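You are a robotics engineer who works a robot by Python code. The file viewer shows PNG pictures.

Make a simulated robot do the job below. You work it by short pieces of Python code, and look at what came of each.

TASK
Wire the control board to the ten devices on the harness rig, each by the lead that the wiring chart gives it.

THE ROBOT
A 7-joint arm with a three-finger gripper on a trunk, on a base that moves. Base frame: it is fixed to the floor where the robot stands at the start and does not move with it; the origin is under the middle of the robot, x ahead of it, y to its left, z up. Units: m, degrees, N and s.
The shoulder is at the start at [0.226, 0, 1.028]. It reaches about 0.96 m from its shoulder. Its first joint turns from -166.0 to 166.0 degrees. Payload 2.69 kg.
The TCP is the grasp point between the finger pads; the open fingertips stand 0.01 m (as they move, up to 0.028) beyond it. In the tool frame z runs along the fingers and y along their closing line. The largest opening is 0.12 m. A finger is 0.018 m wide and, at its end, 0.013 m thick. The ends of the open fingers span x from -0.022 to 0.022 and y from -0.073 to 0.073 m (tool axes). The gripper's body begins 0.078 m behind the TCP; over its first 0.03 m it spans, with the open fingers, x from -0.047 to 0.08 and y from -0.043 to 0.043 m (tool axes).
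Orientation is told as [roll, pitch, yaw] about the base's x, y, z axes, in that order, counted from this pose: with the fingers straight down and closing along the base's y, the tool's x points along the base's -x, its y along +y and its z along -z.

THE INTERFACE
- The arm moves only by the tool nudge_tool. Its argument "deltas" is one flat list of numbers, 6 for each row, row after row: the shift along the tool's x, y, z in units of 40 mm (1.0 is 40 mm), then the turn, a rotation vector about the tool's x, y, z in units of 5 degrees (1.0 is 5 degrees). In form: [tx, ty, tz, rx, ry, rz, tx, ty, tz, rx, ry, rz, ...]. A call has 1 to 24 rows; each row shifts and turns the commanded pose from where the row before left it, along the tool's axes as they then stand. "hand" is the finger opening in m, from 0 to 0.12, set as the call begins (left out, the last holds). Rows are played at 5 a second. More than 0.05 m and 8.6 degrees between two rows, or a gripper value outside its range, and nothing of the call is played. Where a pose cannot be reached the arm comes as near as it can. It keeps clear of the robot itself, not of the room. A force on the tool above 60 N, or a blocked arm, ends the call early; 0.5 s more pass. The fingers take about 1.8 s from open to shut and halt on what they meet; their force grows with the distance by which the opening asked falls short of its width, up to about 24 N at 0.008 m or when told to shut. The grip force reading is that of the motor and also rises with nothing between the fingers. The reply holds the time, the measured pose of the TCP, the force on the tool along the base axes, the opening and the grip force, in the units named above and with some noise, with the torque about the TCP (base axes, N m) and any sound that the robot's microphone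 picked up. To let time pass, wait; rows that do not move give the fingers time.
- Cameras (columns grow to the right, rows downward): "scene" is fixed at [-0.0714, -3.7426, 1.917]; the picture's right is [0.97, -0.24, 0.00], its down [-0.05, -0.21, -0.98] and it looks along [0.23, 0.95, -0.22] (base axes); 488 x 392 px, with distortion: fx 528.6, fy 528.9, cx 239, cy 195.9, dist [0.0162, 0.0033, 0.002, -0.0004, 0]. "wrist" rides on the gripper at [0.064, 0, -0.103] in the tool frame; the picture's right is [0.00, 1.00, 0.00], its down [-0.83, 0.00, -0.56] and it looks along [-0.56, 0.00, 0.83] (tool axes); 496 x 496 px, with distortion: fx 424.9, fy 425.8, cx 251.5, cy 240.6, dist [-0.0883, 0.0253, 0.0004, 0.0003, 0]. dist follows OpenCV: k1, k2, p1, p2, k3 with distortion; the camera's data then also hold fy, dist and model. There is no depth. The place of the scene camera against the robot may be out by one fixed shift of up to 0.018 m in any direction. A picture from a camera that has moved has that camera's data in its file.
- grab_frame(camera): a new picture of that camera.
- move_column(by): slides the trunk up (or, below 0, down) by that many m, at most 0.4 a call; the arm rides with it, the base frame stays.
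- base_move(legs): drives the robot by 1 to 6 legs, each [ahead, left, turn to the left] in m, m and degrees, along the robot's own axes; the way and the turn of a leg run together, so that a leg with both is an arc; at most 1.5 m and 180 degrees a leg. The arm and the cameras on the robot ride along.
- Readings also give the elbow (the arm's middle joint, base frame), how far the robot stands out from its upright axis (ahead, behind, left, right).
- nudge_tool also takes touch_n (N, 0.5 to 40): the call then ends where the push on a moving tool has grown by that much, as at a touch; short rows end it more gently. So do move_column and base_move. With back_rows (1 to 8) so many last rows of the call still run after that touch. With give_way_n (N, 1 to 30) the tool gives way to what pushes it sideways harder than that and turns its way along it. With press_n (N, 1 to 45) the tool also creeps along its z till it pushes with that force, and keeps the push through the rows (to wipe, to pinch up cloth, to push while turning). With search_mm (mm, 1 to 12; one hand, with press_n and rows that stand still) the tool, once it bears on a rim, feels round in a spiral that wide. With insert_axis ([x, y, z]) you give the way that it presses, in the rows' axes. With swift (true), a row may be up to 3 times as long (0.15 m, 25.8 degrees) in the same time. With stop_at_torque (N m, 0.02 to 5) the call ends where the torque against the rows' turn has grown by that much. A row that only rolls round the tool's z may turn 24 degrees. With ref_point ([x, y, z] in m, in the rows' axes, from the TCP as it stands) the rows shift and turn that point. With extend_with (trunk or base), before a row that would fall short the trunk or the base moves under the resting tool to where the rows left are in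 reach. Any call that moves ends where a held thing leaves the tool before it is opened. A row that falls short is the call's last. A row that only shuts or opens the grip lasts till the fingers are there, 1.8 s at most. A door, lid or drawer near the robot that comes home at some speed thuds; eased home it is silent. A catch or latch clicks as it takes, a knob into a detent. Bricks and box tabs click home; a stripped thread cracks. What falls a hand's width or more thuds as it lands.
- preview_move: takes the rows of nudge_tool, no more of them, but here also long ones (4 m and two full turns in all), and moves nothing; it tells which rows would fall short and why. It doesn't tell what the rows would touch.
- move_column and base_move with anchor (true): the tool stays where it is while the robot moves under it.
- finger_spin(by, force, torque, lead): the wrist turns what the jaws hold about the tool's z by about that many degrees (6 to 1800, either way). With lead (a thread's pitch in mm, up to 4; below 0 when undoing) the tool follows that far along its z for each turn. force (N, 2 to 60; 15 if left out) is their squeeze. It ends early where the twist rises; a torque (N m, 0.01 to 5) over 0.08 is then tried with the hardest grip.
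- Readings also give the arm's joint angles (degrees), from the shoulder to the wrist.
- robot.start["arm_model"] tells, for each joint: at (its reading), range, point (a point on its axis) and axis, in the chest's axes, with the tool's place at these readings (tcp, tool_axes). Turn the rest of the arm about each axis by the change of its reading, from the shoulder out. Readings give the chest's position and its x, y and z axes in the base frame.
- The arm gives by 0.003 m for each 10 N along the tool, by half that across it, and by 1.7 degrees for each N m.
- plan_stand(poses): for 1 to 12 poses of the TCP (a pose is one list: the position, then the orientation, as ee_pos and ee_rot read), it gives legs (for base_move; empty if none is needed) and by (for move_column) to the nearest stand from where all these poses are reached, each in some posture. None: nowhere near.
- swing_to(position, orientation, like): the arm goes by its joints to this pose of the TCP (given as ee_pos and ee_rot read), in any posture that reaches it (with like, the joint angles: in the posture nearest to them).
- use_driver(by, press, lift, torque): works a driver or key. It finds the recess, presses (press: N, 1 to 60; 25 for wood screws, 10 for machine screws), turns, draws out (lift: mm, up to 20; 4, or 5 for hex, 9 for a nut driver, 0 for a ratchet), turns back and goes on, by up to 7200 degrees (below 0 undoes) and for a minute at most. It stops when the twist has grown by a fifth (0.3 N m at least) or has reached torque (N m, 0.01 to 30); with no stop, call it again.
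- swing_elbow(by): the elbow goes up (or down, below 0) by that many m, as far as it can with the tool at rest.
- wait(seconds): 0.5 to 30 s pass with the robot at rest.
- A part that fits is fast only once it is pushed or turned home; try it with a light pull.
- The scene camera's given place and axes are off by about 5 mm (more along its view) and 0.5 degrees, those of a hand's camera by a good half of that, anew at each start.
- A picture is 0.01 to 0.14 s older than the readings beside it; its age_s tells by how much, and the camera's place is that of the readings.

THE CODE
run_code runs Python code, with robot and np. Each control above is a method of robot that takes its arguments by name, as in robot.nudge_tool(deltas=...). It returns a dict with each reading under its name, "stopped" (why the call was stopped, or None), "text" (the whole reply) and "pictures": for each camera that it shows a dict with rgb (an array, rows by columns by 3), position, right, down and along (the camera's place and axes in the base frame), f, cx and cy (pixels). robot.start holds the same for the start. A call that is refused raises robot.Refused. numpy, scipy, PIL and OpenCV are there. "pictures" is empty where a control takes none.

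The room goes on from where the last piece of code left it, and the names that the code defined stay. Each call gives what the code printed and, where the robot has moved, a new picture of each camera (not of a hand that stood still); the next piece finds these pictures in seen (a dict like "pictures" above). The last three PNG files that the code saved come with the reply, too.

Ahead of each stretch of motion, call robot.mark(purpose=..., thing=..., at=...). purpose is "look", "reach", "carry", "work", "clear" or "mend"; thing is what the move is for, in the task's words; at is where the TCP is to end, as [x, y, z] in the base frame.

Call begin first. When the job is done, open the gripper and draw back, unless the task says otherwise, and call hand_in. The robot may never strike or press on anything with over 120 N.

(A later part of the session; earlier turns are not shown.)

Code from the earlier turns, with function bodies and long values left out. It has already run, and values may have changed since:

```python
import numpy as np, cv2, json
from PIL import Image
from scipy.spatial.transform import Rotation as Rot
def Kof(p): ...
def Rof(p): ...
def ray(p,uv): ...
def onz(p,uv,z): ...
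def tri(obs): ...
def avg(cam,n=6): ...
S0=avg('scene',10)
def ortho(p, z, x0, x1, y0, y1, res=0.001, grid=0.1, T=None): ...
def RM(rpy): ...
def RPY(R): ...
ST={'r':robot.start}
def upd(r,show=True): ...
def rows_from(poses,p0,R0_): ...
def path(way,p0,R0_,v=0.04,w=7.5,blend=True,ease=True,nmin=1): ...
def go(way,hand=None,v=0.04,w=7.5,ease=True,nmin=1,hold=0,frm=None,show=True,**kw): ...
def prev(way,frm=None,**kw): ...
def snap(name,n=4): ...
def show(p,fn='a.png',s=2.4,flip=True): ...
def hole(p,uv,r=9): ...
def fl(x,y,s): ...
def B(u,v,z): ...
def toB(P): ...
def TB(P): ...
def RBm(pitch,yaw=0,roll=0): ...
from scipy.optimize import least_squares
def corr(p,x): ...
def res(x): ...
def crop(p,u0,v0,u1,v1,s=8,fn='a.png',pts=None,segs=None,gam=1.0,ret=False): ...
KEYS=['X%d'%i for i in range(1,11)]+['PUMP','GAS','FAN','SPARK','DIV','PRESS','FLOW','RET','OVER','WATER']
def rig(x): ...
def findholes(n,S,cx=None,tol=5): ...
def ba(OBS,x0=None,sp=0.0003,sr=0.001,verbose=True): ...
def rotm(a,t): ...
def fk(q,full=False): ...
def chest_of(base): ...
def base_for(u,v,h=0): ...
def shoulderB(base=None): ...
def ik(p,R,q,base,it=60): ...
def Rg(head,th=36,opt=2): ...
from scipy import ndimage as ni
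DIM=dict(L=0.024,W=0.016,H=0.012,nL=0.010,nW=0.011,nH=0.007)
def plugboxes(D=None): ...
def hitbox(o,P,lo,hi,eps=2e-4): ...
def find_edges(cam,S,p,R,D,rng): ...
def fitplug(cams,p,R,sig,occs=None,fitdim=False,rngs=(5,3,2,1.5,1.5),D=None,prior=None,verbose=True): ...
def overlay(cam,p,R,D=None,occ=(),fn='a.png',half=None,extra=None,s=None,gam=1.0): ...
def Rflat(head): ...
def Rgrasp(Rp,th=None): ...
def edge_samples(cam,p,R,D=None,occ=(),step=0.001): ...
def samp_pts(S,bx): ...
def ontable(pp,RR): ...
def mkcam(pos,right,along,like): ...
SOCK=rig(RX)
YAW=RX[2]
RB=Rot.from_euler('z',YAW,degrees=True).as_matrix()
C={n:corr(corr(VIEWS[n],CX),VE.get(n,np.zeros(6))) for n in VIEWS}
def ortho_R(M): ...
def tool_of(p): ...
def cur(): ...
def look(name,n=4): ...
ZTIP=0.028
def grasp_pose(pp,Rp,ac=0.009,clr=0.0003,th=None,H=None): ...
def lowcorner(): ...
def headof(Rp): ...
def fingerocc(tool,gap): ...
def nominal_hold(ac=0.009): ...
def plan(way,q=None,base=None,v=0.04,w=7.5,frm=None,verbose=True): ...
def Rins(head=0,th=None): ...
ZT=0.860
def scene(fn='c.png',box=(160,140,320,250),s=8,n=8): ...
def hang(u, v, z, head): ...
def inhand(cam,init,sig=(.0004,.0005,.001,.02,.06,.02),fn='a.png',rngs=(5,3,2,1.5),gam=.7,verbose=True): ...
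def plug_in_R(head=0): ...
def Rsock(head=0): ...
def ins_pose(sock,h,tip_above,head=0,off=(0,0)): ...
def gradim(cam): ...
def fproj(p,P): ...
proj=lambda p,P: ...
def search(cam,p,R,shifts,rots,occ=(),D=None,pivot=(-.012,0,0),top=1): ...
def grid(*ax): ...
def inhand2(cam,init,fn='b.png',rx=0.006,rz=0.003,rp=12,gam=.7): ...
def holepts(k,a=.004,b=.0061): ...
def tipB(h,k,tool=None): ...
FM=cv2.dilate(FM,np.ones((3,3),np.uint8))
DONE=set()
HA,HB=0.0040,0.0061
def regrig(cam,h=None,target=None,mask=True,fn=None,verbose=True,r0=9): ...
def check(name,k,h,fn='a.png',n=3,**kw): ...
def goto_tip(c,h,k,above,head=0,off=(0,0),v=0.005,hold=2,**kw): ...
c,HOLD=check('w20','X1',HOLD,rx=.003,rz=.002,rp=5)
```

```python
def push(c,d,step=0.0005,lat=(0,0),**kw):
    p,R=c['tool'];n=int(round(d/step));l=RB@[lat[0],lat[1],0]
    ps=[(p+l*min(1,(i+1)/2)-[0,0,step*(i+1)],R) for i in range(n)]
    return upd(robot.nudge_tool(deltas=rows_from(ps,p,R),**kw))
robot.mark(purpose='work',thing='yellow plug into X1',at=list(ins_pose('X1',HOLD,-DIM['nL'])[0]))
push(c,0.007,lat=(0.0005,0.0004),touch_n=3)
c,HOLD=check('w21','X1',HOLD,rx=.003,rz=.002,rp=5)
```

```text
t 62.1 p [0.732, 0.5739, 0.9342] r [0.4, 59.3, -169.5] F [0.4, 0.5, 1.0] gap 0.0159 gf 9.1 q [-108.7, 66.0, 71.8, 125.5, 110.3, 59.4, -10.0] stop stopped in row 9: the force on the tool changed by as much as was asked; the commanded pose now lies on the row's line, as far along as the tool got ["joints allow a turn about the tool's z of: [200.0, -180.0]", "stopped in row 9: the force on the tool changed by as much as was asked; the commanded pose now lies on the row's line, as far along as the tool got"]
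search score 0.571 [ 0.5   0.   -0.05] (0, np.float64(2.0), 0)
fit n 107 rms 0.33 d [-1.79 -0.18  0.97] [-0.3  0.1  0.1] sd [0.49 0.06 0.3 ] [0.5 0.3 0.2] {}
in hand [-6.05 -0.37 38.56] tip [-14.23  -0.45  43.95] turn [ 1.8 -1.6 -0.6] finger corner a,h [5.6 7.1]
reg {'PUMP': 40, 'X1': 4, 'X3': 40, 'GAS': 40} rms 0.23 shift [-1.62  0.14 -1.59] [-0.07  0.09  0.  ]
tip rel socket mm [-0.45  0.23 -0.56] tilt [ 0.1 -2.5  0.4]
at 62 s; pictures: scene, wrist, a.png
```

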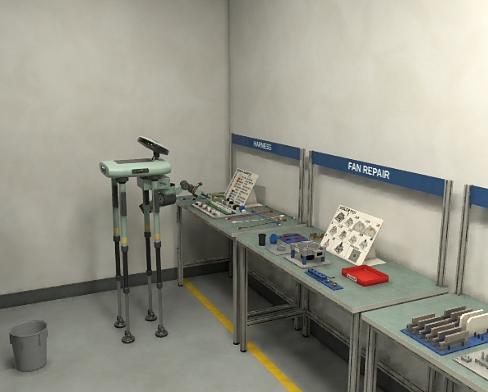

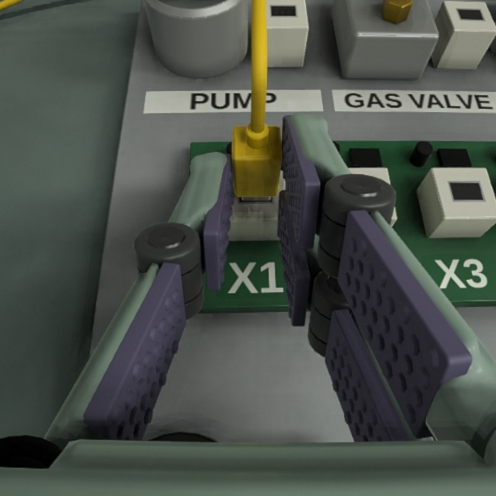

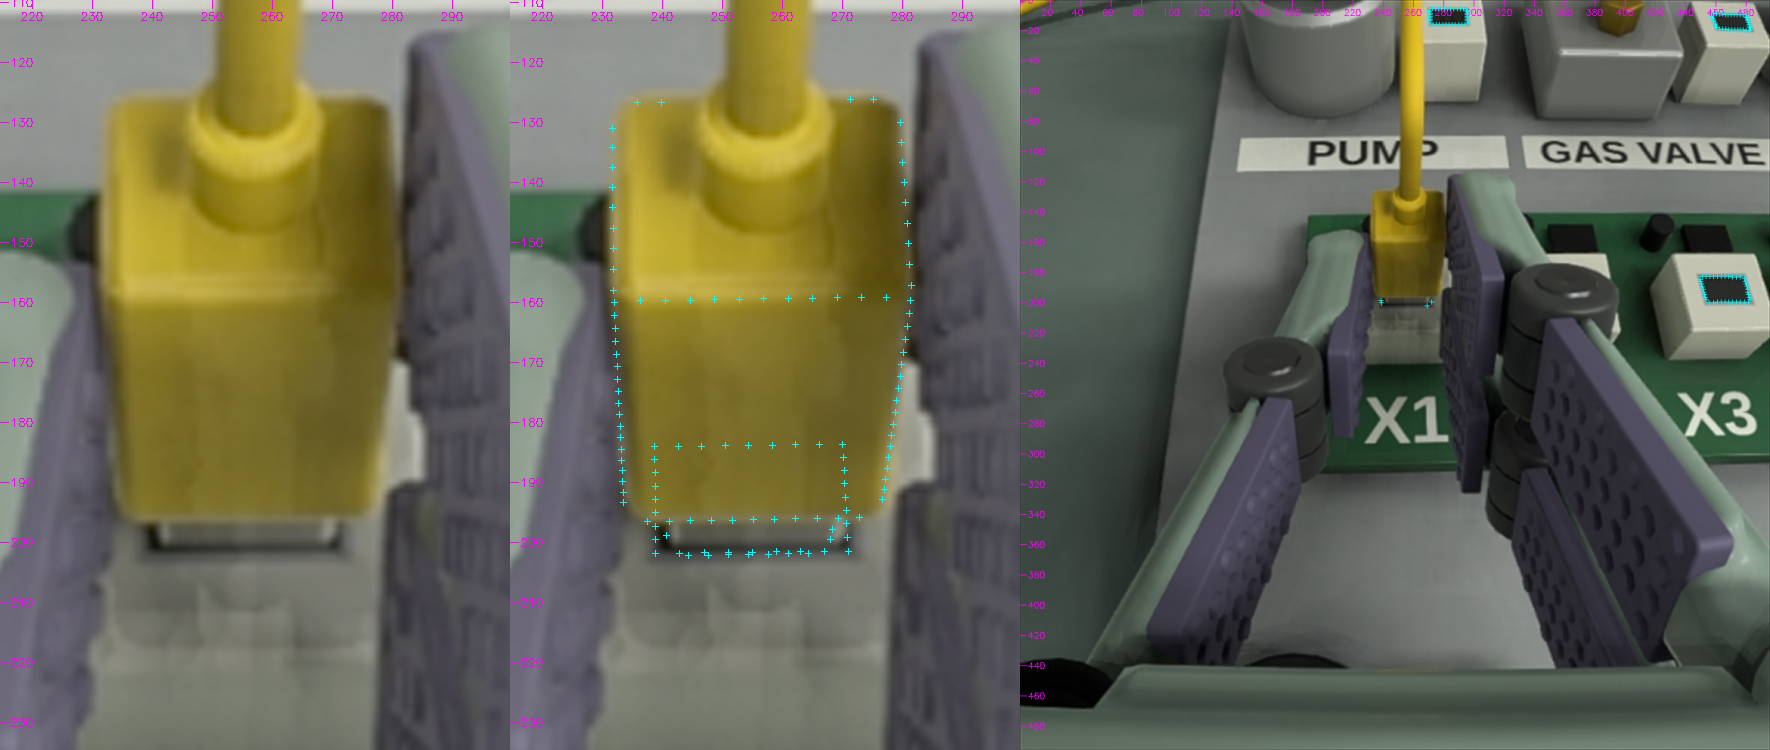

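```python
HOLD=(np.array([-6.94,-0.12,40.0])*1e-3,Rot.from_rotvec(np.radians([0.6,-3.8,-0.3])).as_matrix()@Rgrasp(np.eye(3)).T)
print(tipB(HOLD,'X1',c['tool']))
push(c,0.011,step=0.0007,touch_n=10,hand=0.008)
def check2(name,k,h,fn='a.png',n=3):
    cam=look(name,n);c=regrig(cam,h,k);t,a=tipB(h,k,c['tool']);print('tip rel socket mm (if unslipped)',t.round(2),'tilt',a.round(1))
    p,R=c['tool'];pp=p+R@h[0];Rp=R@h[1];S=edge_samples(c,pp,Rp,None,fingerocc(c['tool'],c['gap']),.0012)
    a=crop(c,215,110,300,235,6,None,ret=True,gam=.7);b=crop(c,215,110,300,235,6,None,ret=True,gam=.7,pts=np.r_[proj(c,pp+samp_pts(S,plugboxes())@Rp.T),proj(c,holepts(k))])
    d=crop(c,0,0,496,496,2,None,ret=True,pts=c['q']);d=cv2.resize(d,(750,750),interpolation=cv2.INTER_AREA)
    Image.fromarray(np.hstack([a,b,d])).save(fn)
    return c
c=check2('w22','X1',HOLD);print(ST['r']['text'])
```

```text
(array([-0.0474, -0.1045, -2.0696]), array([-0.2166, -0.3641, -0.7659]))
t 65.3 p [0.7331, 0.5743, 0.9288] r [0.9, 59.5, -169.0] F [0.4, 1.7, 1.8] gap 0.0159 gf 24.4 q [-109.1, 65.4, 72.3, 125.5, 110.6, 59.0, -9.8] stop stopped in row 12: the force on the tool changed by as much as was asked; the commanded pose now lies on the row's line, as far along as the tool got ["joints allow a turn about the tool's z of: [200.0, -180.0]", "stopped in row 12: the force on the tool changed by as much as was asked; the commanded pose now lies on the row's line, as far along as the tool got"]
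reg {'PUMP': 23, 'X3': 40, 'GAS': 40} rms 0.20 shift [-1.71 -0.61 -0.81] [-0.13 -0.02  0.06]
tip rel socket mm (if unslipped) [-0.46  0.16 -5.46] tilt [-0.5 -0.6 -0.7]
time_s: 65.3
ee_pos: [0.7331, 0.5743, 0.9288]
ee_rot: [0.9, 59.5, -169.0]
wrist_force: [0.4, 1.7, 1.8]
moment: [0.03, -0.09, 0.02]
finger_gap: 0.0159
grip_force: 24.4
joint angles: [-109.1, 65.4, 72.3, 125.5, 110.6, 59.0, -9.8]
elbow: [0.2129, 0.4994, 0.8896]
joints allow a turn about the tool's z of: [200.0, -180.0]
trunk travel left (down, up): [-0.605, 0.008]
robot x, y, heading: [0.126, 0.1541, 10.8]
stands out: [0.71, 0.306, 0.394, 0.306]
chest position: [0.2475, 0.1766, 1.0288]
chest axes: [[0.9828, 0.1848, 0.0002], [-0.1848, 0.9828, 0.0001], [-0.0002, -0.0001, 1.0]]
stopped in row 12: the force on the tool changed by as much as was asked; the commanded pose now lies on the row's line, as far along as the tool got
at 65 s; pictures: scene, wrist, a.png
```

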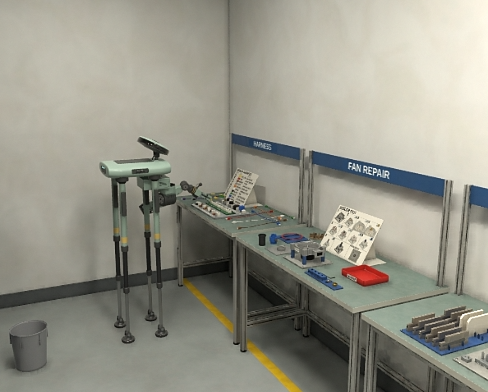

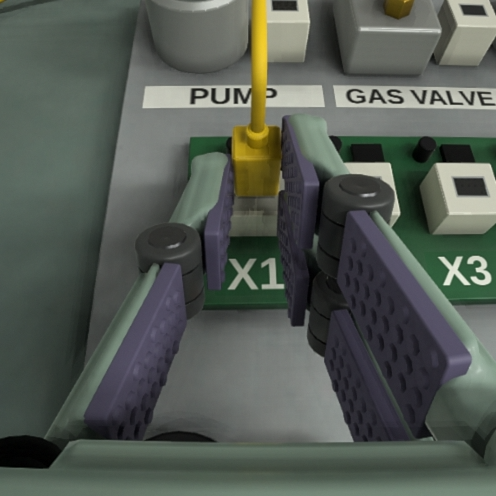

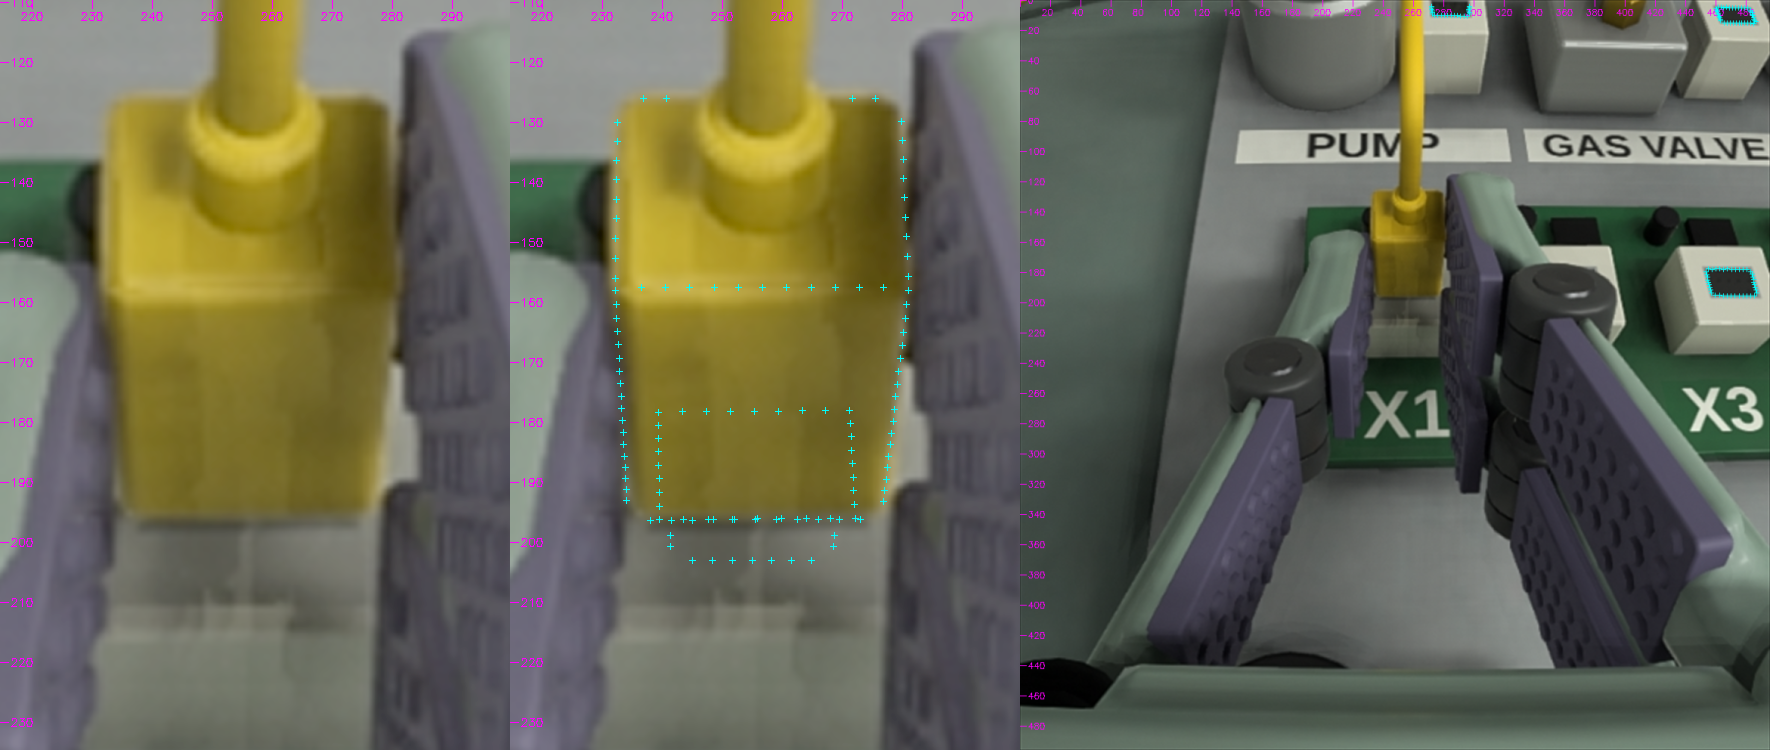

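```python
push(c,0.010,step=0.0007,touch_n=20)
c=check2('w23','X1',HOLD);print(ST['r']['text'])
```

```text
t 68.5 p [0.7322, 0.5736, 0.9261] r [0.8, 59.9, -169.1] F [-1.8, -0.7, 10.2] gap 0.0159 gf 24.0 q [-109.5, 64.5, 73.0, 125.7, 111.4, 58.4, -9.3] stop None ["joints allow a turn about the tool's z of: [210.0, -180.0]", 'heard: snap']
reg {'X2': 13, 'X3': 39, 'PUMP': 13, 'GAS': 21} rms 0.17 shift [-1.89 -0.28 -0.89] [-0.01 -0.11 -0.07]
tip rel socket mm (if unslipped) [-0.31 -0.05 -9.62] tilt [-0.3 -1.1 -0.6]
time_s: 68.5
ee_pos: [0.7322, 0.5736, 0.9261]
ee_rot: [0.8, 59.9, -169.1]
wrist_force: [-1.8, -0.7, 10.2]
moment: [0.04, -0.26, -0.03]
finger_gap: 0.0159
grip_force: 24.0
joint angles: [-109.5, 64.5, 73.0, 125.7, 111.4, 58.4, -9.3]
elbow: [0.216, 0.5002, 0.8856]
joints allow a turn about the tool's z of: [210.0, -180.0]
trunk travel left (down, up): [-0.605, 0.008]
robot x, y, heading: [0.126, 0.1541, 10.7]
stands out: [0.71, 0.306, 0.393, 0.306]
chest position: [0.2471, 0.1763, 1.029]
chest axes: [[0.9828, 0.1848, 0.0009], [-0.1848, 0.9828, 0.0003], [-0.0008, -0.0005, 1.0]]
heard: snap
at 69 s; pictures: scene, wrist, a.png
```

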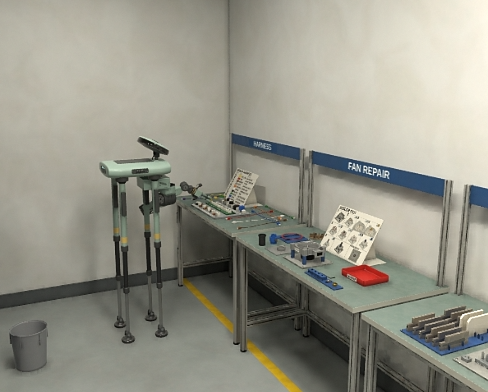

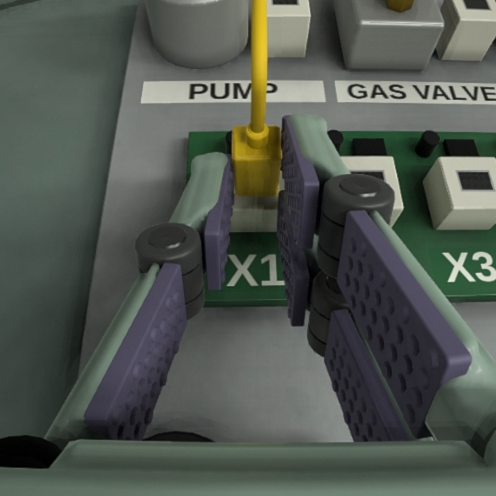

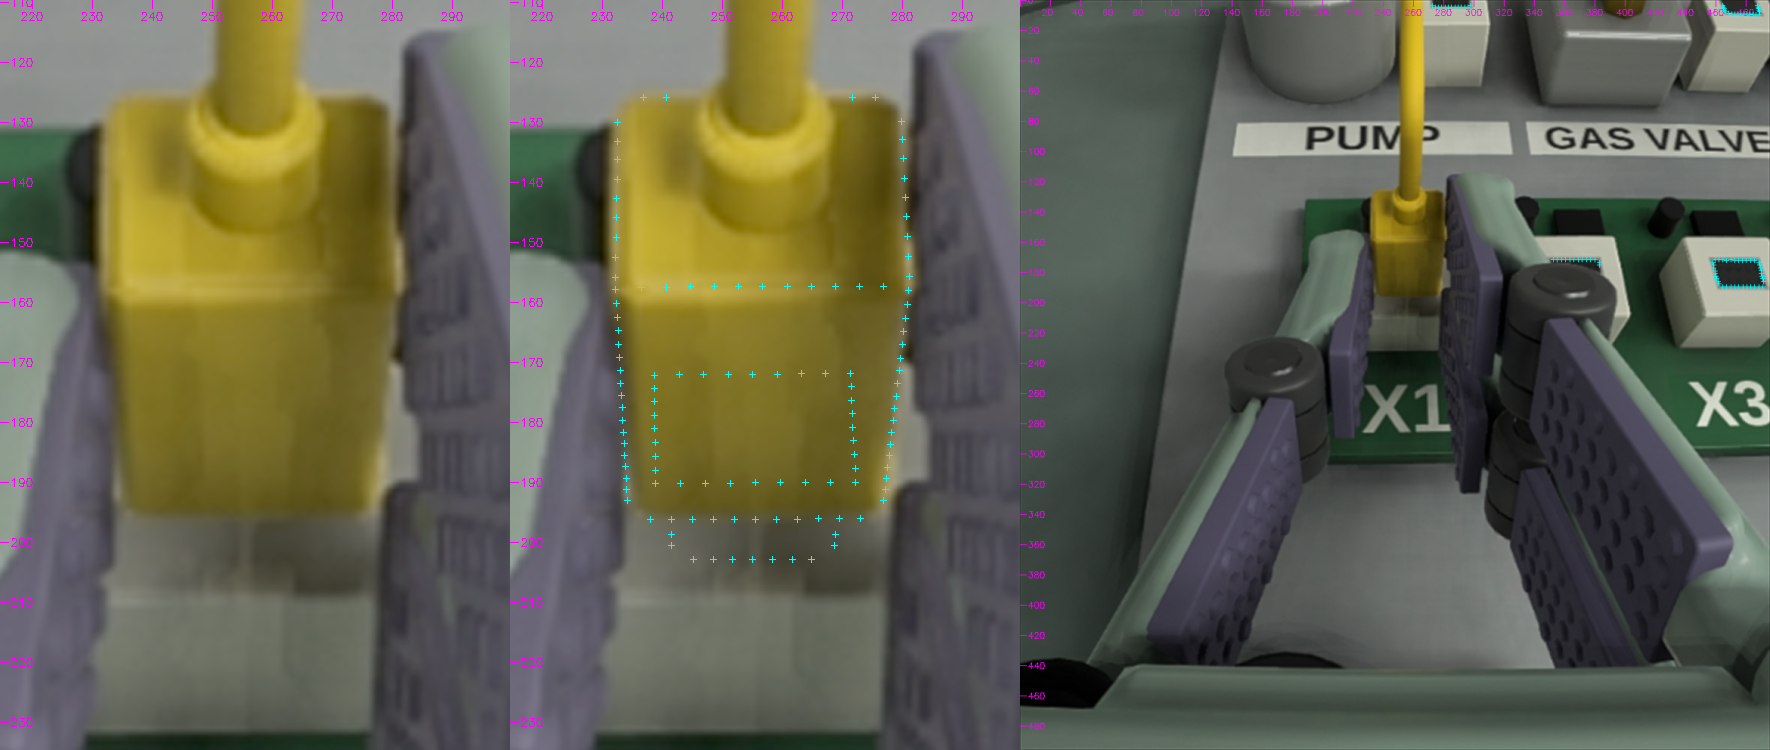

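```python
p,R=cur()
r=upd(robot.nudge_tool(deltas=rows_from([(p+[0,0,z],R) for z in (.002,.004,.0055,.007,.007,.007)],p,R)))
c=check2('w24','X1',HOLD)
```

```text
t 69.8 p [0.7327, 0.5737, 0.9266] r [0.9, 58.8, -169.0] F [-2.4, 0.7, -2.3] gap 0.0159 gf 24.0 q [-108.9, 65.4, 72.6, 125.4, 110.9, 59.4, -9.9] stop None ['mean force: [-2.41, 0.49, -1.82]', "joints allow a turn about the tool's z of: [200.0, -180.0]"]
reg {'X2': 11, 'X3': 39, 'GAS': 16} rms 0.20 shift [-1.77 -0.61 -0.93] [-0.08  0.03  0.  ]
tip rel socket mm (if unslipped) [-0.5   0.05 -9.61] tilt [-0.5  0.  -0.6]
at 71 s; pictures: scene, wrist, a.png
```

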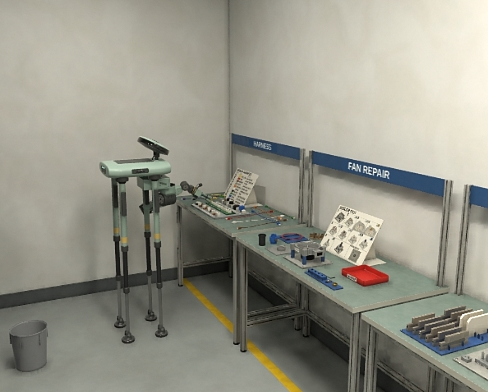

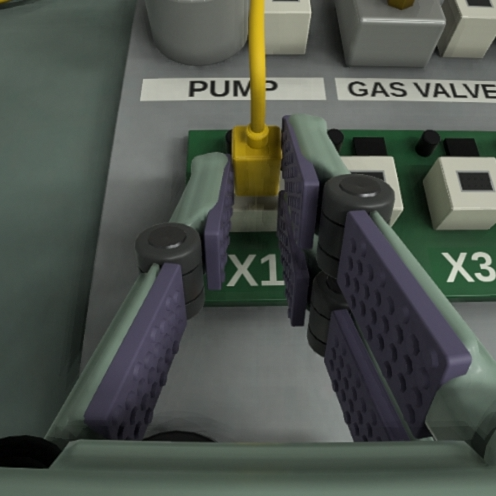

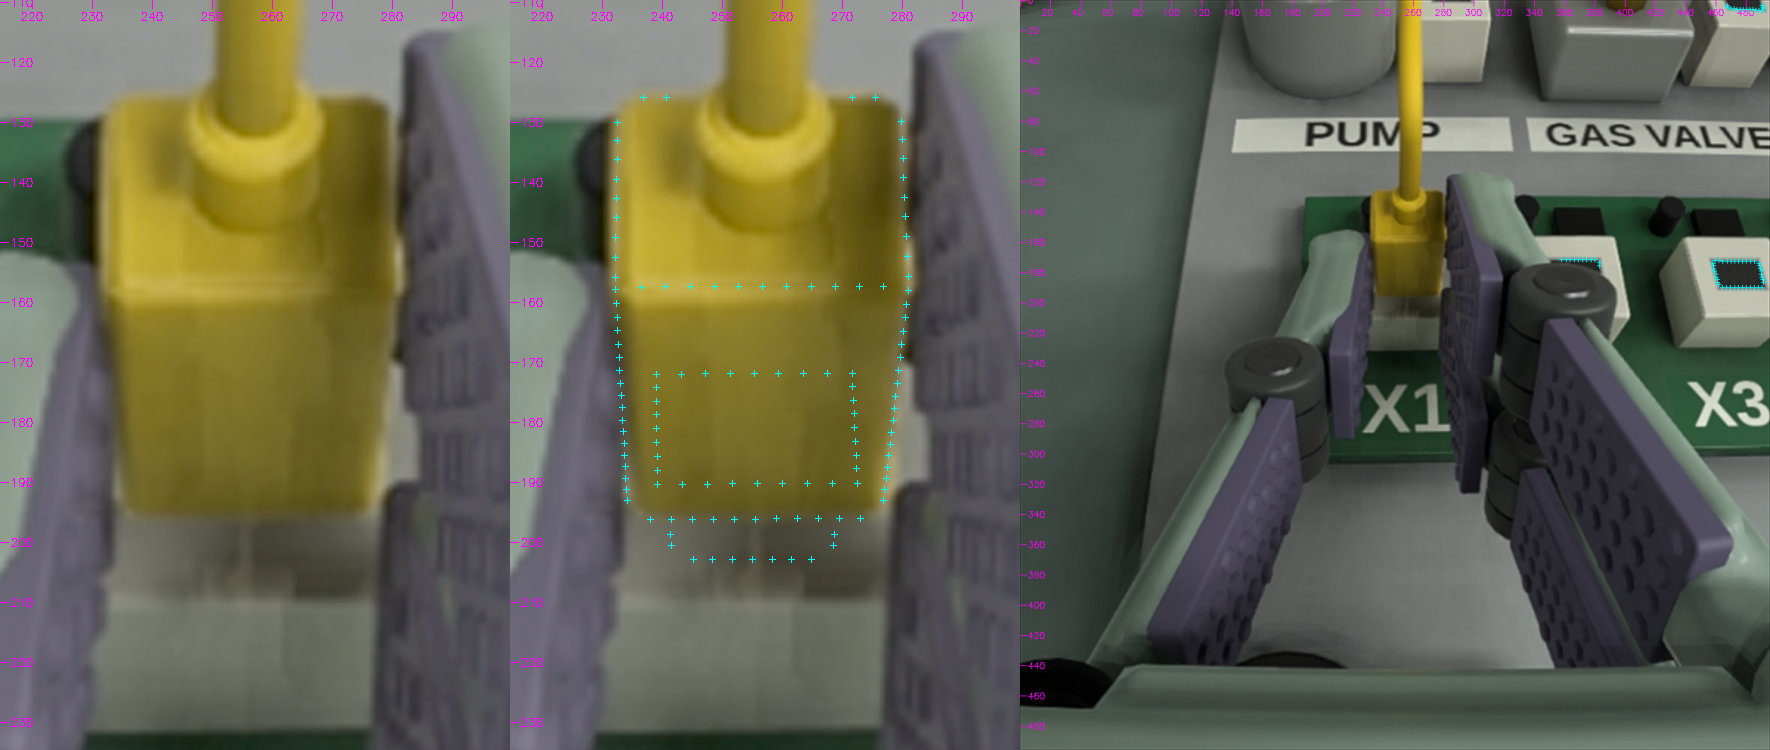

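```python
DONE.add('X1')
S1=scene(box=(185,180,245,215),s=20,fn='b.png')
p,R=cur()
robot.mark(purpose='clear',thing='yellow plug in X1',at=list(p-R[:,2]*0.04+[0,0,0.02]))
upd(robot.nudge_tool(deltas=[0]*6,hand=0.028))
way=[(p-R[:,2]*0.035+[0,0,0.015],R),(B(-0.05,0.08,1.03),Rins(10)),(B(0.06,0.19,1.06),RBm(35,200))]
plan(way);print(prev(way))
robot.mark(purpose='reach',thing='yellow lead, free plug',at=list(way[-1][0]))
go(way,v=0.03,w=6,hand=0.03)
cam=look('w25',3);show(cam,flip=False)
```

```text
t 71.3 p [0.7349, 0.5739, 0.9276] r [0.8, 58.8, -169.0] F [0.1, 0.1, 0.1] gap 0.028 gf 0.0 q [-108.6, 65.7, 72.4, 125.4, 110.8, 59.5, -10.2] stop None ['mean force: [-0.64, 0.51, -0.6]', "joints allow a turn about the tool's z of: [200.0, -180.0]"]
plan: err 0.000 margin 18 elbow z 0.95 [-81. 106.  77.  66.  85.  73.  -8.]
every row is in reach
t 74.2 p [0.7836, 0.775, 1.0585] r [0.1, 35.3, -148.4] F [-0.5, 0.8, -0.4] gap 0.0298 gf 0.0 q [-79.1, 98.5, 65.5, 65.9, 97.3, 80.9, -8.3] stop None ["joints allow a turn about the tool's z of: [180.0, -160.0]"]
at 74 s; pictures: scene, wrist, b.png, a.png
```

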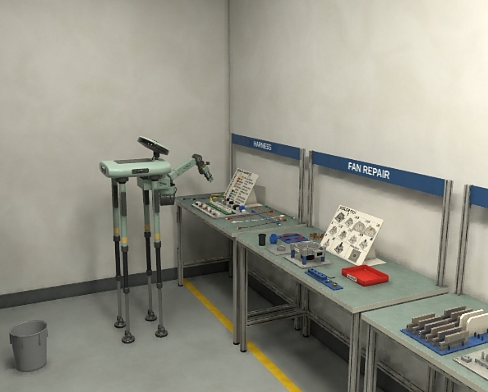

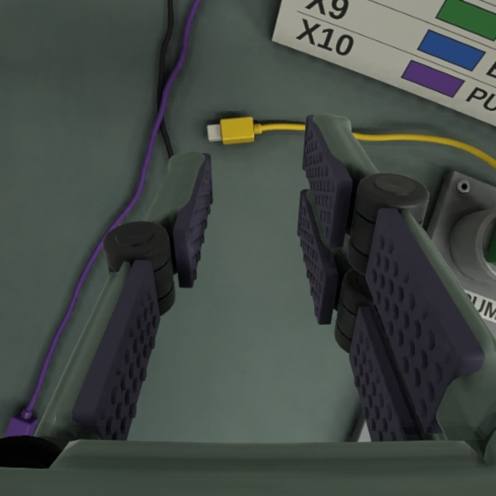

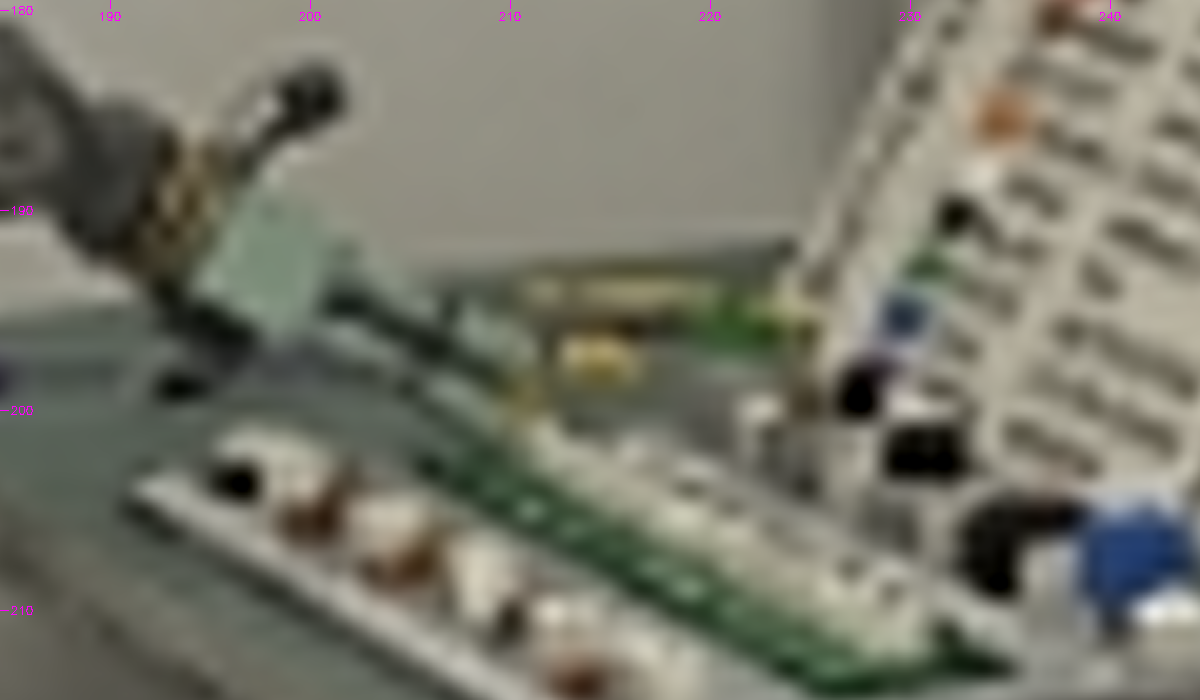

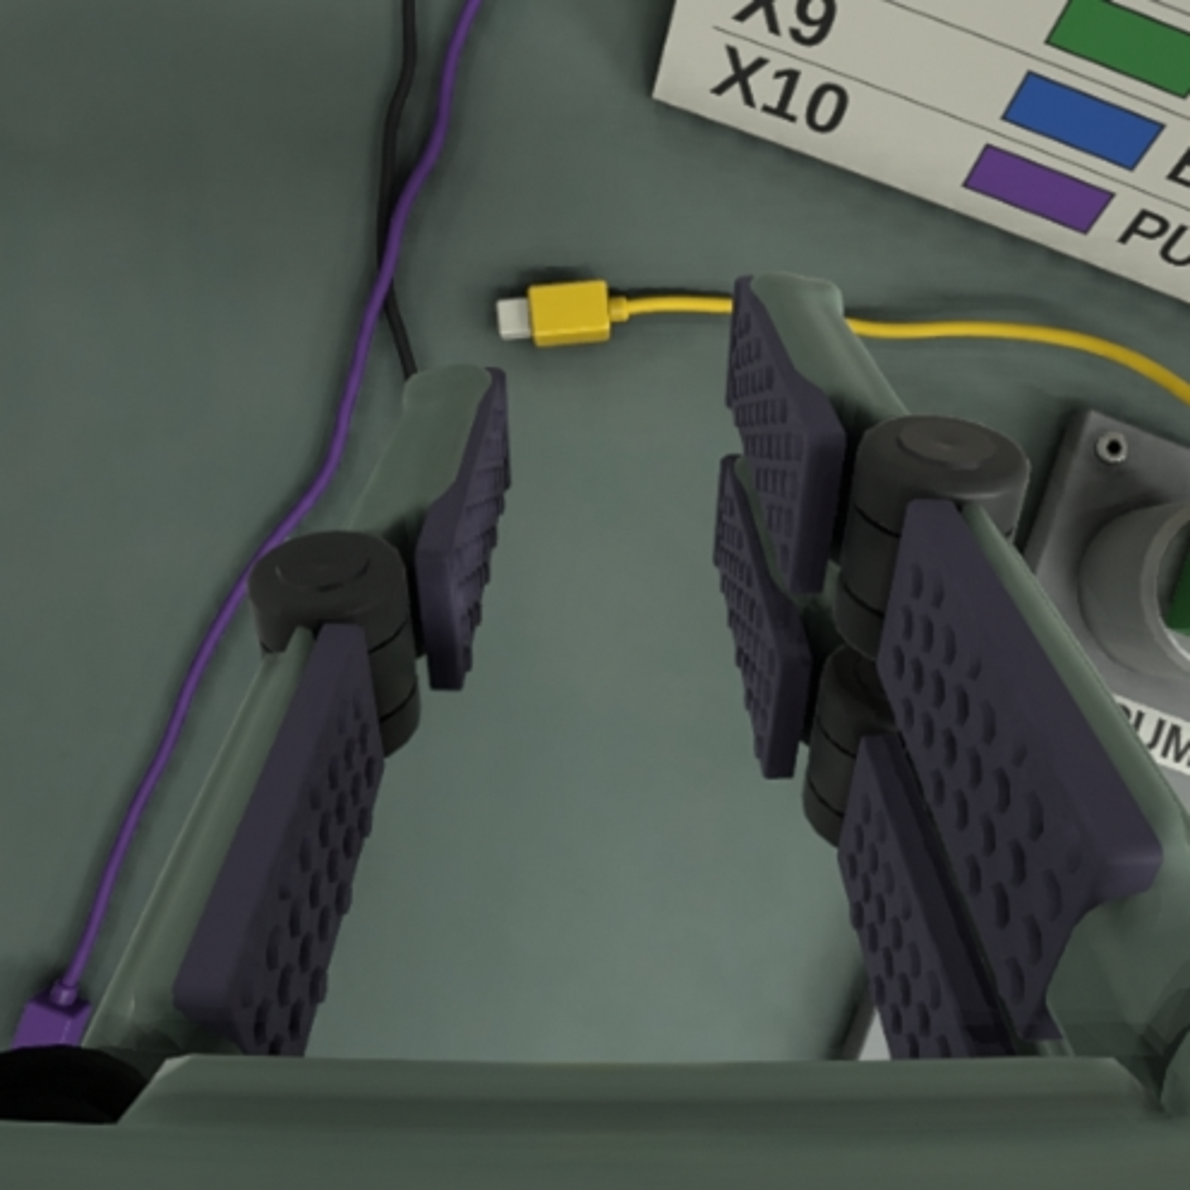

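```python
TH=34
def boxpts(lo,hi,st=0.008):
    g=grid(*[np.linspace(a,b,max(2,int((b-a)/st)+1)) for a,b in zip(lo,hi)])
    return g[(np.isclose(g,lo)|np.isclose(g,hi)).any(1)]
def handpts(gap):
    g=gap/2
    P=[('tip',boxpts([-.009,-g-.013,-.018],[.009,-g,ZTIP],.004)),('tip',boxpts([.004,g,-.018],[.022,g+.013,ZTIP],.004)),('tip',boxpts([-.022,g,-.018],[-.004,g+.013,ZTIP],.004)),
       ('finger',boxpts([-.009,-.043,-.078],[.009,-g-.002,-.018])),('finger',boxpts([-.022,g+.002,-.078],[.022,.043,-.018])),
       ('palm',boxpts([-.032,-.043,-.15],[.032,.043,-.078])),('back',boxpts([-.047,-.03,-.135],[-.03,.03,-.085])),('camera',boxpts([.046,-.02,-.128],[.082,.02,-.09])),('wrist',boxpts([-.042,-.05,-.28],[.042,.05,-.15],.015))]
    return np.concatenate([[n]*len(p) for n,p in P]),np.concatenate([p for n,p in P])
def obstacles():
    O=[('bench',[-.192,-.835,.80],[.425,.47,.860]),('plate',[-.16,-.445,.86],[.16,.067,.872]),('wall',[.44,-2,0],[1,2,3]),('post',[.37,-.825,.86],[.42,-.785,1.45]),('post',[.37,.42,.86],[.42,.47,1.45]),('sign',[.37,-.82,1.28],[.42,.47,1.42]),('bench2',[-.192,-2,.8],[.425,-.875,.86]),('sidewall',[-2,.56,0],[1,1,3])]
    for k in KEYS:
        u,v,z=toB(SOCK[k]);O.append(('socket '+k,[u-.012,v-.012,.87],[u+.012,v+.012,z]))
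        if k in DONE:O.append(('plug '+k,[u-.007,v-.008,z],[u+.007,v+.008,z+.030]))
    for k,du,hw,top in [('PUMP',.115,.026,.925),('GAS',.118,.021,.925),('FAN',.115,.026,.915),('SPARK',.115,.022,.91),('DIV',.112,.018,.925),('PRESS',-.108,.024,.90),('FLOW',-.108,.009,.90),('RET',-.108,.009,.90),('OVER',-.108,.011,.895),('WATER',-.108,.016,.90)]:
        v=toB(SOCK[k])[1]+.045;O.append(('dev '+k,[du-.027,v-hw,.87],[du+.027,v+hw,top]))
    return O
CN=np.array([-(1.1246-.865),0,.349-.206]);CN/=np.linalg.norm(CN);CS=np.array([CN[2],0,-CN[0]])
def dists(Pb):
    out=[]
    for n,lo,hi in obstacles():
        d=np.maximum(np.array(lo)-Pb,Pb-np.array(hi));out.append((n,np.linalg.norm(np.maximum(d,0),axis=1)+np.minimum(d.max(1),0)))
    q=Pb-[.206,0,.865];L=np.c_[q@CN,Pb[:,1],q@CS];d=np.maximum(np.array([-.008,-.194,0])-L,L-np.array([0,.228,.298]))
    out.append(('chart',np.linalg.norm(np.maximum(d,0),axis=1)+np.minimum(d.max(1),0)))
    d=np.maximum(np.array([.22,-.194,.86])-Pb,Pb-np.array([.39,.228,.868]));out.append(('chart foot',np.linalg.norm(np.maximum(d,0),axis=1)+np.minimum(d.max(1),0)))
    return out
def clear(poses,gap=0.03,lim=0.015,qs=None,base=None,verbose=True):
    nm,hp=handpts(gap);res={}
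    for i,(p,R) in enumerate(poses):
        Pb=toB(p+hp@R.T);names=nm;rad=np.zeros(len(Pb))
        if qs is not None:
            c,Rc=chest_of(base or ST['r']['robot x, y, heading']);_,_,pts,_=fk(qs[i],True);J=toB(c+pts@Rc.T)
            A=np.r_[np.linspace(J[1],J[3],8),np.linspace(J[3],J[5],8)];Pb=np.r_[Pb,A];names=np.r_[nm,['arm']*16];rad=np.r_[rad,[.06]*16]
        for n,d in dists(Pb):
            d=d-rad;j=d.argmin()
            if d[j]<lim:
                key=(n,str(names[j]));res[key]=min(res.get(key,(9,0)),(round(float(d[j])*1e3,1),i))
    if verbose: print('near (mm,row):',res)
    return res
def plan(way,q=None,base=None,v=0.04,w=7.5,frm=None,verbose=True,gap=0.03):
    q=np.array(ST['r']['joint angles'] if q is None else q,float);base=base or ST['r']['robot x, y, heading']
    p0,Rr=frm or cur();worst=(0,999,9);ps=path(way,p0,Rr,v,w);qs=[]
    for p,R in ps:
        q,e,el,m=ik(p,R,q,base,it=14);worst=(max(worst[0],e),min(worst[1],m),min(worst[2],el[2]));qs.append(q)
        if verbose>1: print(toB(p).round(2),q.round(0),'%.3f'%e,el.round(2))
    if verbose: print('plan: err %.3f margin %.0f elbow z %.2f'%worst,q.round(0),'rows',len(ps));clear(ps,gap,qs=qs,base=base)
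    return q,worst
def locate(cam,pp,head,r=0.006,rh=8,zt=None,fn='b.png',side=False,occ=None):
    zt=ZT if zt is None else zt;Rp=Rflat(head);hh=DIM['H']/2
    if side: Rp=Rp@Rot.from_euler('x',90,degrees=True).as_matrix();hh=DIM['W']/2
    pp=np.array([pp[0],pp[1],zt+hh]);occ=fingerocc(cam['tool'],cam['gap']) if occ is None else occ
    st=max(0.0003,np.linalg.norm(pp-cam['position'])/425*.8);g=np.arange(-r,r+1e-6,st)
    sh=grid(g,g,[0]) if not side else grid(g,[0],g)
    pp,Rp=search(cam,pp,Rp,sh,[((0,0,a) if not side else (0,a,0)) for a in np.arange(-rh,rh+.1,1.5)],occ)
    pp,Rp,_=fitplug([cam],pp,Rp,[.003,.003,.0001,.002,.002,.05] if not side else [.003,.0001,.003,.002,.05,.002],occs=[occ],rngs=(2,1.5,1.2))
    if fn: overlay(cam,pp,Rp,occ=occ,fn=fn,gam=.7)
    print('plug at',toB(pp),'heading %.1f'%headof(Rp));return pp,headof(Rp)
def rough(cam,front,rear,zt=None):
    a,b=onz(cam,[front,rear],(ZT if zt is None else zt)+0.011);d=RB.T@(a-b);return a,np.degrees(np.arctan2(d[1],d[0]))
pp,hd=locate(C['w25'],*rough(C['w25'],(221.5,131),(253.5,129.5)))
G,Rt=grasp_pose(pp,Rflat(hd),ac=0.007)
way=[(G+[0,0,0.09],Rt),(G+[0,0,0.035],Rt)]
plan(way+[(G,Rt)],verbose=2);print(prev(way+[(G,Rt)]))
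```

```text
search score 0.663 [ 0.7134 -1.1175  0.    ] (0, 0, np.float64(2.5))
fit n 147 rms 0.30 d [ 0.03 -0.11 -0.  ] [ 0.   0.  -0.1] sd [0.09 0.08 0.1 ] [0.1 0.1 0.4] {}
plug at [0.1278 0.2389 0.8665] heading 115.5
[0.06 0.19 1.06] [-78. 100.  67.  64.  96.  81.  -5.] 0.000 [-0.37  0.04  1.1 ]
[0.07 0.19 1.05] [-74. 101.  69.  58.  94.  84.   3.] 0.000 [-0.35  0.03  1.11]
[0.07 0.19 1.05] [-70. 103.  71.  51.  94.  87.  12.] 0.000 [-0.33  0.02  1.12]
[0.08 0.2  1.04] [-65. 104.  73.  43.  95.  89.  21.] 0.000 [-0.3   0.01  1.13]
[0.08 0.2  1.04] [-59. 105.  75.  32.  96.  92.  32.] 0.000 [-0.27 -0.02  1.13]
[0.09 0.2  1.03] [-51. 107.  78.  19.  99.  93.  43.] 0.003 [-0.24 -0.05  1.14]
[0.09 0.2  1.03] [-50. 107.  80.  19. 100.  96.  48.] 0.018 [-0.23 -0.05  1.14]
[0.1  0.2  1.02] [-49. 106.  82.  19. 101.  98.  53.] 0.031 [-0.23 -0.06  1.13]
[0.11 0.2  1.02] [-48. 106.  84.  19. 103.  99.  59.] 0.042 [-0.22 -0.06  1.13]
[0.11 0.21 1.01] [-47. 106.  86.  19. 104. 100.  64.] 0.053 [-0.22 -0.07  1.13]
[0.12 0.21 1.01] [-45. 106.  89.  19. 106. 101.  69.] 0.063 [-0.21 -0.07  1.13]
[0.12 0.21 1.  ] [-44. 105.  91.  19. 108. 102.  74.] 0.072 [-0.21 -0.08  1.12]
[0.13 0.21 1.  ] [-43. 105.  94.  19. 110. 102.  79.] 0.079 [-0.2  -0.08  1.12]
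[0.13 0.21 0.99] [-41. 104.  96.  19. 112. 102.  85.] 0.086 [-0.2  -0.09  1.11]
[0.14 0.22 0.98] [-40. 104.  99.  19. 113. 101.  89.] 0.090 [-0.19 -0.1   1.11]
[0.14 0.22 0.95] [-40. 101. 100.  19. 114. 100.  90.] 0.087 [-0.19 -0.1   1.09]
[0.14 0.22 0.91] [-40.  98. 100.  19. 114.  97.  89.] 0.082 [-0.18 -0.09  1.07]
[0.14 0.22 0.9 ] [-40.  97. 101.  19. 115.  96.  88.] 0.079 [-0.18 -0.09  1.06]
plan: err 0.090 margin 13 elbow z 1.06 [-40.  97. 101.  19. 115.  96.  88.] rows 18
near (mm,row): {('bench', 'tip'): (0.3, 17)}
would fall short: row 7, 8, 9, 10, 11, 12, 13, 14, 15, 16, 17, 18 (row 7: the arm is stretched; short by 0.008 m and 7.0 degrees; no clear posture reaches the last pose from here; it does with the base 0.2 m ahead and 0.0 to the left; it does with the tool turned by [15.0, -20.0, -17.0] degrees about the base axes; with extend_with the robot looks for a place from which the rows are in reach)
at 74 s; pictures: scene, wrist, b.png
```

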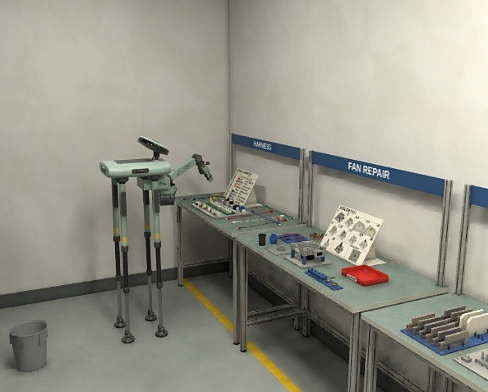

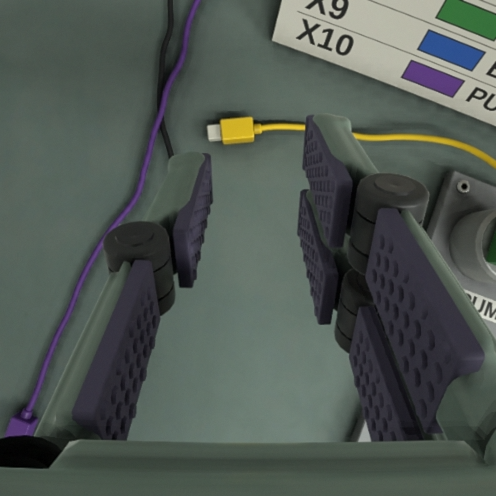

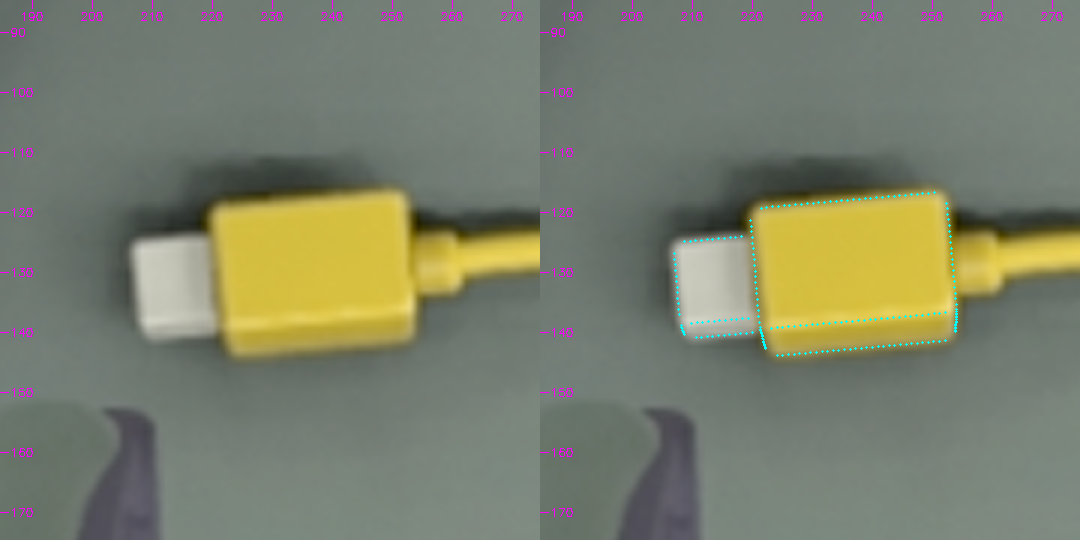

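```python
crop(S0,0,240,260,330,5,'a.png')
print(toB(onz(S0,[(0,309),(90,294),(170,280),(228,270)],0.0)))
c=C['w17'];print('bench left edge',toB(onz(c,[(0,211),(100,163),(310,57)],ZT)),'post',toB(onz(c,[(322,77),(341,57)],ZT)))
c=C['w25'];print('purple',toB(onz(c,[(27,420),(60,322),(138,195),(198,0)],ZT+.003)))
c=C['w17'];print('black near',toB(onz(c,[(66,348),(92,336)],ZT+.008)),'purple near rear',toB(onz(c,[(12,333)],ZT+.008)))
def score_base(bs,poses,q0):
    q=np.array(q0,float);m=999;E=0;out=[]
    for p,R in poses:
        q,e,el,mm=ik(p,R,q,bs,it=30);mm=min(mm,(q[3]-25));m=min(m,mm);E=max(E,e);out.append(q)
    return (m if E<0.002 else -E*100),out
def find_base(poses,us,vs,q0=None,hs=(0,),top=6):
    q0=q0 if q0 is not None else [-60,105,85,90,100,80,-10];res=[]
    for su in us:
        for sv in vs:
            for h in hs:
                s,o=score_base(base_for(su,sv,h),poses,q0);res.append((round(s,1),su,sv,h,o))
    res.sort(key=lambda r:-r[0])
    for r in res[:top]:print(r[:4],[list(q.round(0).astype(int).tolist()) for q in r[4]])
    return res
HN=nominal_hold(0.007)
poses=[(G+[0,0,.05],Rt),(G,Rt),ins_pose('GAS',HN,0.1),ins_pose('GAS',HN,-0.01),grasp_pose(B(-0.11,0.32,ZT+.0066),Rflat(175))]
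res=find_base(poses,[-0.5,-0.45,-0.4],[-0.15,-0.08,0,0.08])
```

```text
[[-1.7098  0.5998  0.    ]
 [-0.9651  0.5913  0.    ]
 [-0.2025  0.602  -0.    ]
 [ 0.4197  0.6086  0.    ]]
bench left edge [[-0.0874  0.4615  0.86  ]
 [ 0.0518  0.4564  0.86  ]
 [ 0.3897  0.4611  0.86  ]] post [[0.3827 0.4209 0.86  ]
 [0.4295 0.4376 0.86  ]]
purple [[-0.1266  0.3024  0.863 ]
 [-0.0471  0.3034  0.863 ]
 [ 0.0626  0.2811  0.863 ]
 [ 0.2202  0.293   0.863 ]]
black near [[-0.0775  0.2566  0.868 ]
 [-0.047   0.2536  0.868 ]] purple near rear [[-0.1245  0.3036  0.868 ]]
(np.float64(4.4), -0.45, -0.15, 0) [[-40, 107, 110, 40, 96, 103, 71], [-41, 105, 114, 44, 93, 99, 67], [-76, 106, 72, 131, 117, 66, -69], [-74, 102, 90, 136, 137, 61, -80], [-66, 110, 120, 53, 71, 111, 27]]
(np.float64(4.3), -0.4, 0, 0) [[-46, 113, 104, 75, 86, 110, 43], [-46, 111, 108, 77, 86, 105, 40], [-51, 107, 70, 136, 120, 89, -89], [-49, 102, 89, 141, 137, 86, -98], [-80, 113, 103, 94, 66, 111, -3]]
(np.float64(4.0), -0.45, -0.08, 0) [[-40, 109, 109, 52, 92, 106, 60], [-40, 108, 114, 55, 90, 101, 57], [-64, 107, 73, 131, 120, 74, -77], [-62, 102, 90, 136, 138, 71, -88], [-70, 112, 113, 70, 69, 111, 13]]
(np.float64(3.8), -0.45, 0, 0) [[-37, 111, 109, 59, 88, 109, 51], [-37, 110, 114, 61, 86, 104, 47], [-49, 107, 74, 128, 122, 83, -84], [-48, 102, 91, 133, 138, 80, -94], [-72, 113, 107, 83, 65, 111, -1]]
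(np.float64(3.8), -0.45, 0.08, 0) [[-31, 112, 109, 61, 83, 111, 42], [-30, 111, 115, 64, 81, 106, 40], [-35, 108, 77, 122, 124, 91, -89], [-33, 102, 92, 126, 137, 87, -98], [-70, 112, 102, 93, 60, 111, -14]]
(np.float64(3.6), -0.5, 0.08, 0) [[-19, 108, 114, 38, 88, 111, 55], [-19, 107, 121, 42, 82, 106, 51], [-33, 108, 80, 114, 125, 84, -85], [-32, 102, 93, 118, 137, 81, -94], [-61, 112, 107, 81, 60, 111, -9]]
at 74 s; pictures: a.png
```

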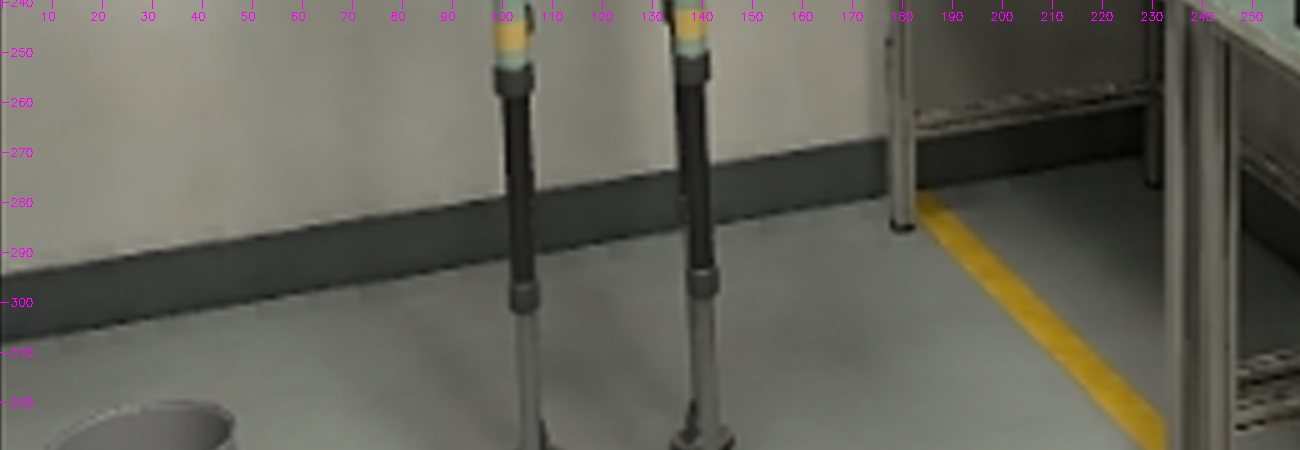

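```python
def base_to(su,sv,h=None,**kw):
    x,y,hd=ST['r']['robot x, y, heading'];h=hd-YAW if h is None else h;t=base_for(su,sv,h);dth=t[2]-hd
    a=np.radians(hd+dth/2);d=np.array([t[0]-x,t[1]-y]);k=1/np.sinc(np.radians(dth/2)/np.pi)
    leg=[float(k*(d[0]*np.cos(a)+d[1]*np.sin(a))),float(k*(-d[0]*np.sin(a)+d[1]*np.cos(a))),float(dth)]
    r=upd(robot.base_move(legs=[leg],**kw));print('shoulder',shoulderB());return r
robot.mark(purpose='reach',thing='yellow lead, free plug',at=list(G))
base_to(-0.45,-0.10,anchor=True)
way=[(G+[0,0,0.09],Rt),(G+[0,0,0.035],Rt)]
plan(way+[(G,Rt)]);t=prev(way+[(G,Rt)]);print(t)
if t.startswith('every'):
    go(way,v=0.03,w=7,hold=1)
    cam=look('w26',3);show(cam,flip=False,s=1.6);pp,hd=locate(cam,pp,hd)
```

```text
t 78.6 p [0.7844, 0.7709, 1.0582] r [-0.1, 35.4, -148.5] F [0.1, 0.4, 0.0] gap 0.0298 gf 0.1 q [-85.1, 99.8, 64.3, 102.7, 97.5, 85.6, -40.2] stop None []
shoulder [-0.4541 -0.1051  1.028 ]
plan: err 0.000 margin 7 elbow z 1.11 [-41. 106. 113.  50.  93. 101.  61.] rows 18
near (mm,row): {('bench', 'tip'): (0.3, 17)}
every row is in reach
t 82.6 p [0.856, 0.82, 0.9303] r [0.2, -34.1, 126.9] F [0.2, -0.9, 0.7] gap 0.0298 gf 0.1 q [-42.7, 103.7, 100.7, 48.7, 102.9, 108.0, 63.9] stop None ["joints allow a turn about the tool's z of: [100.0, -230.0]"]
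search score 0.623 [-0.4091  0.2486  0.    ] (0, 0, np.float64(1.0))
fit n 112 rms 0.41 d [0.2  0.03 0.01] [-0.  -0.  -0.6] sd [0.15 0.04 0.1 ] [0.1 0.1 0.2] {}
plug at [0.1275 0.2386 0.8666] heading 115.9
at 83 s; pictures: scene, wrist, a.png, b.png
```

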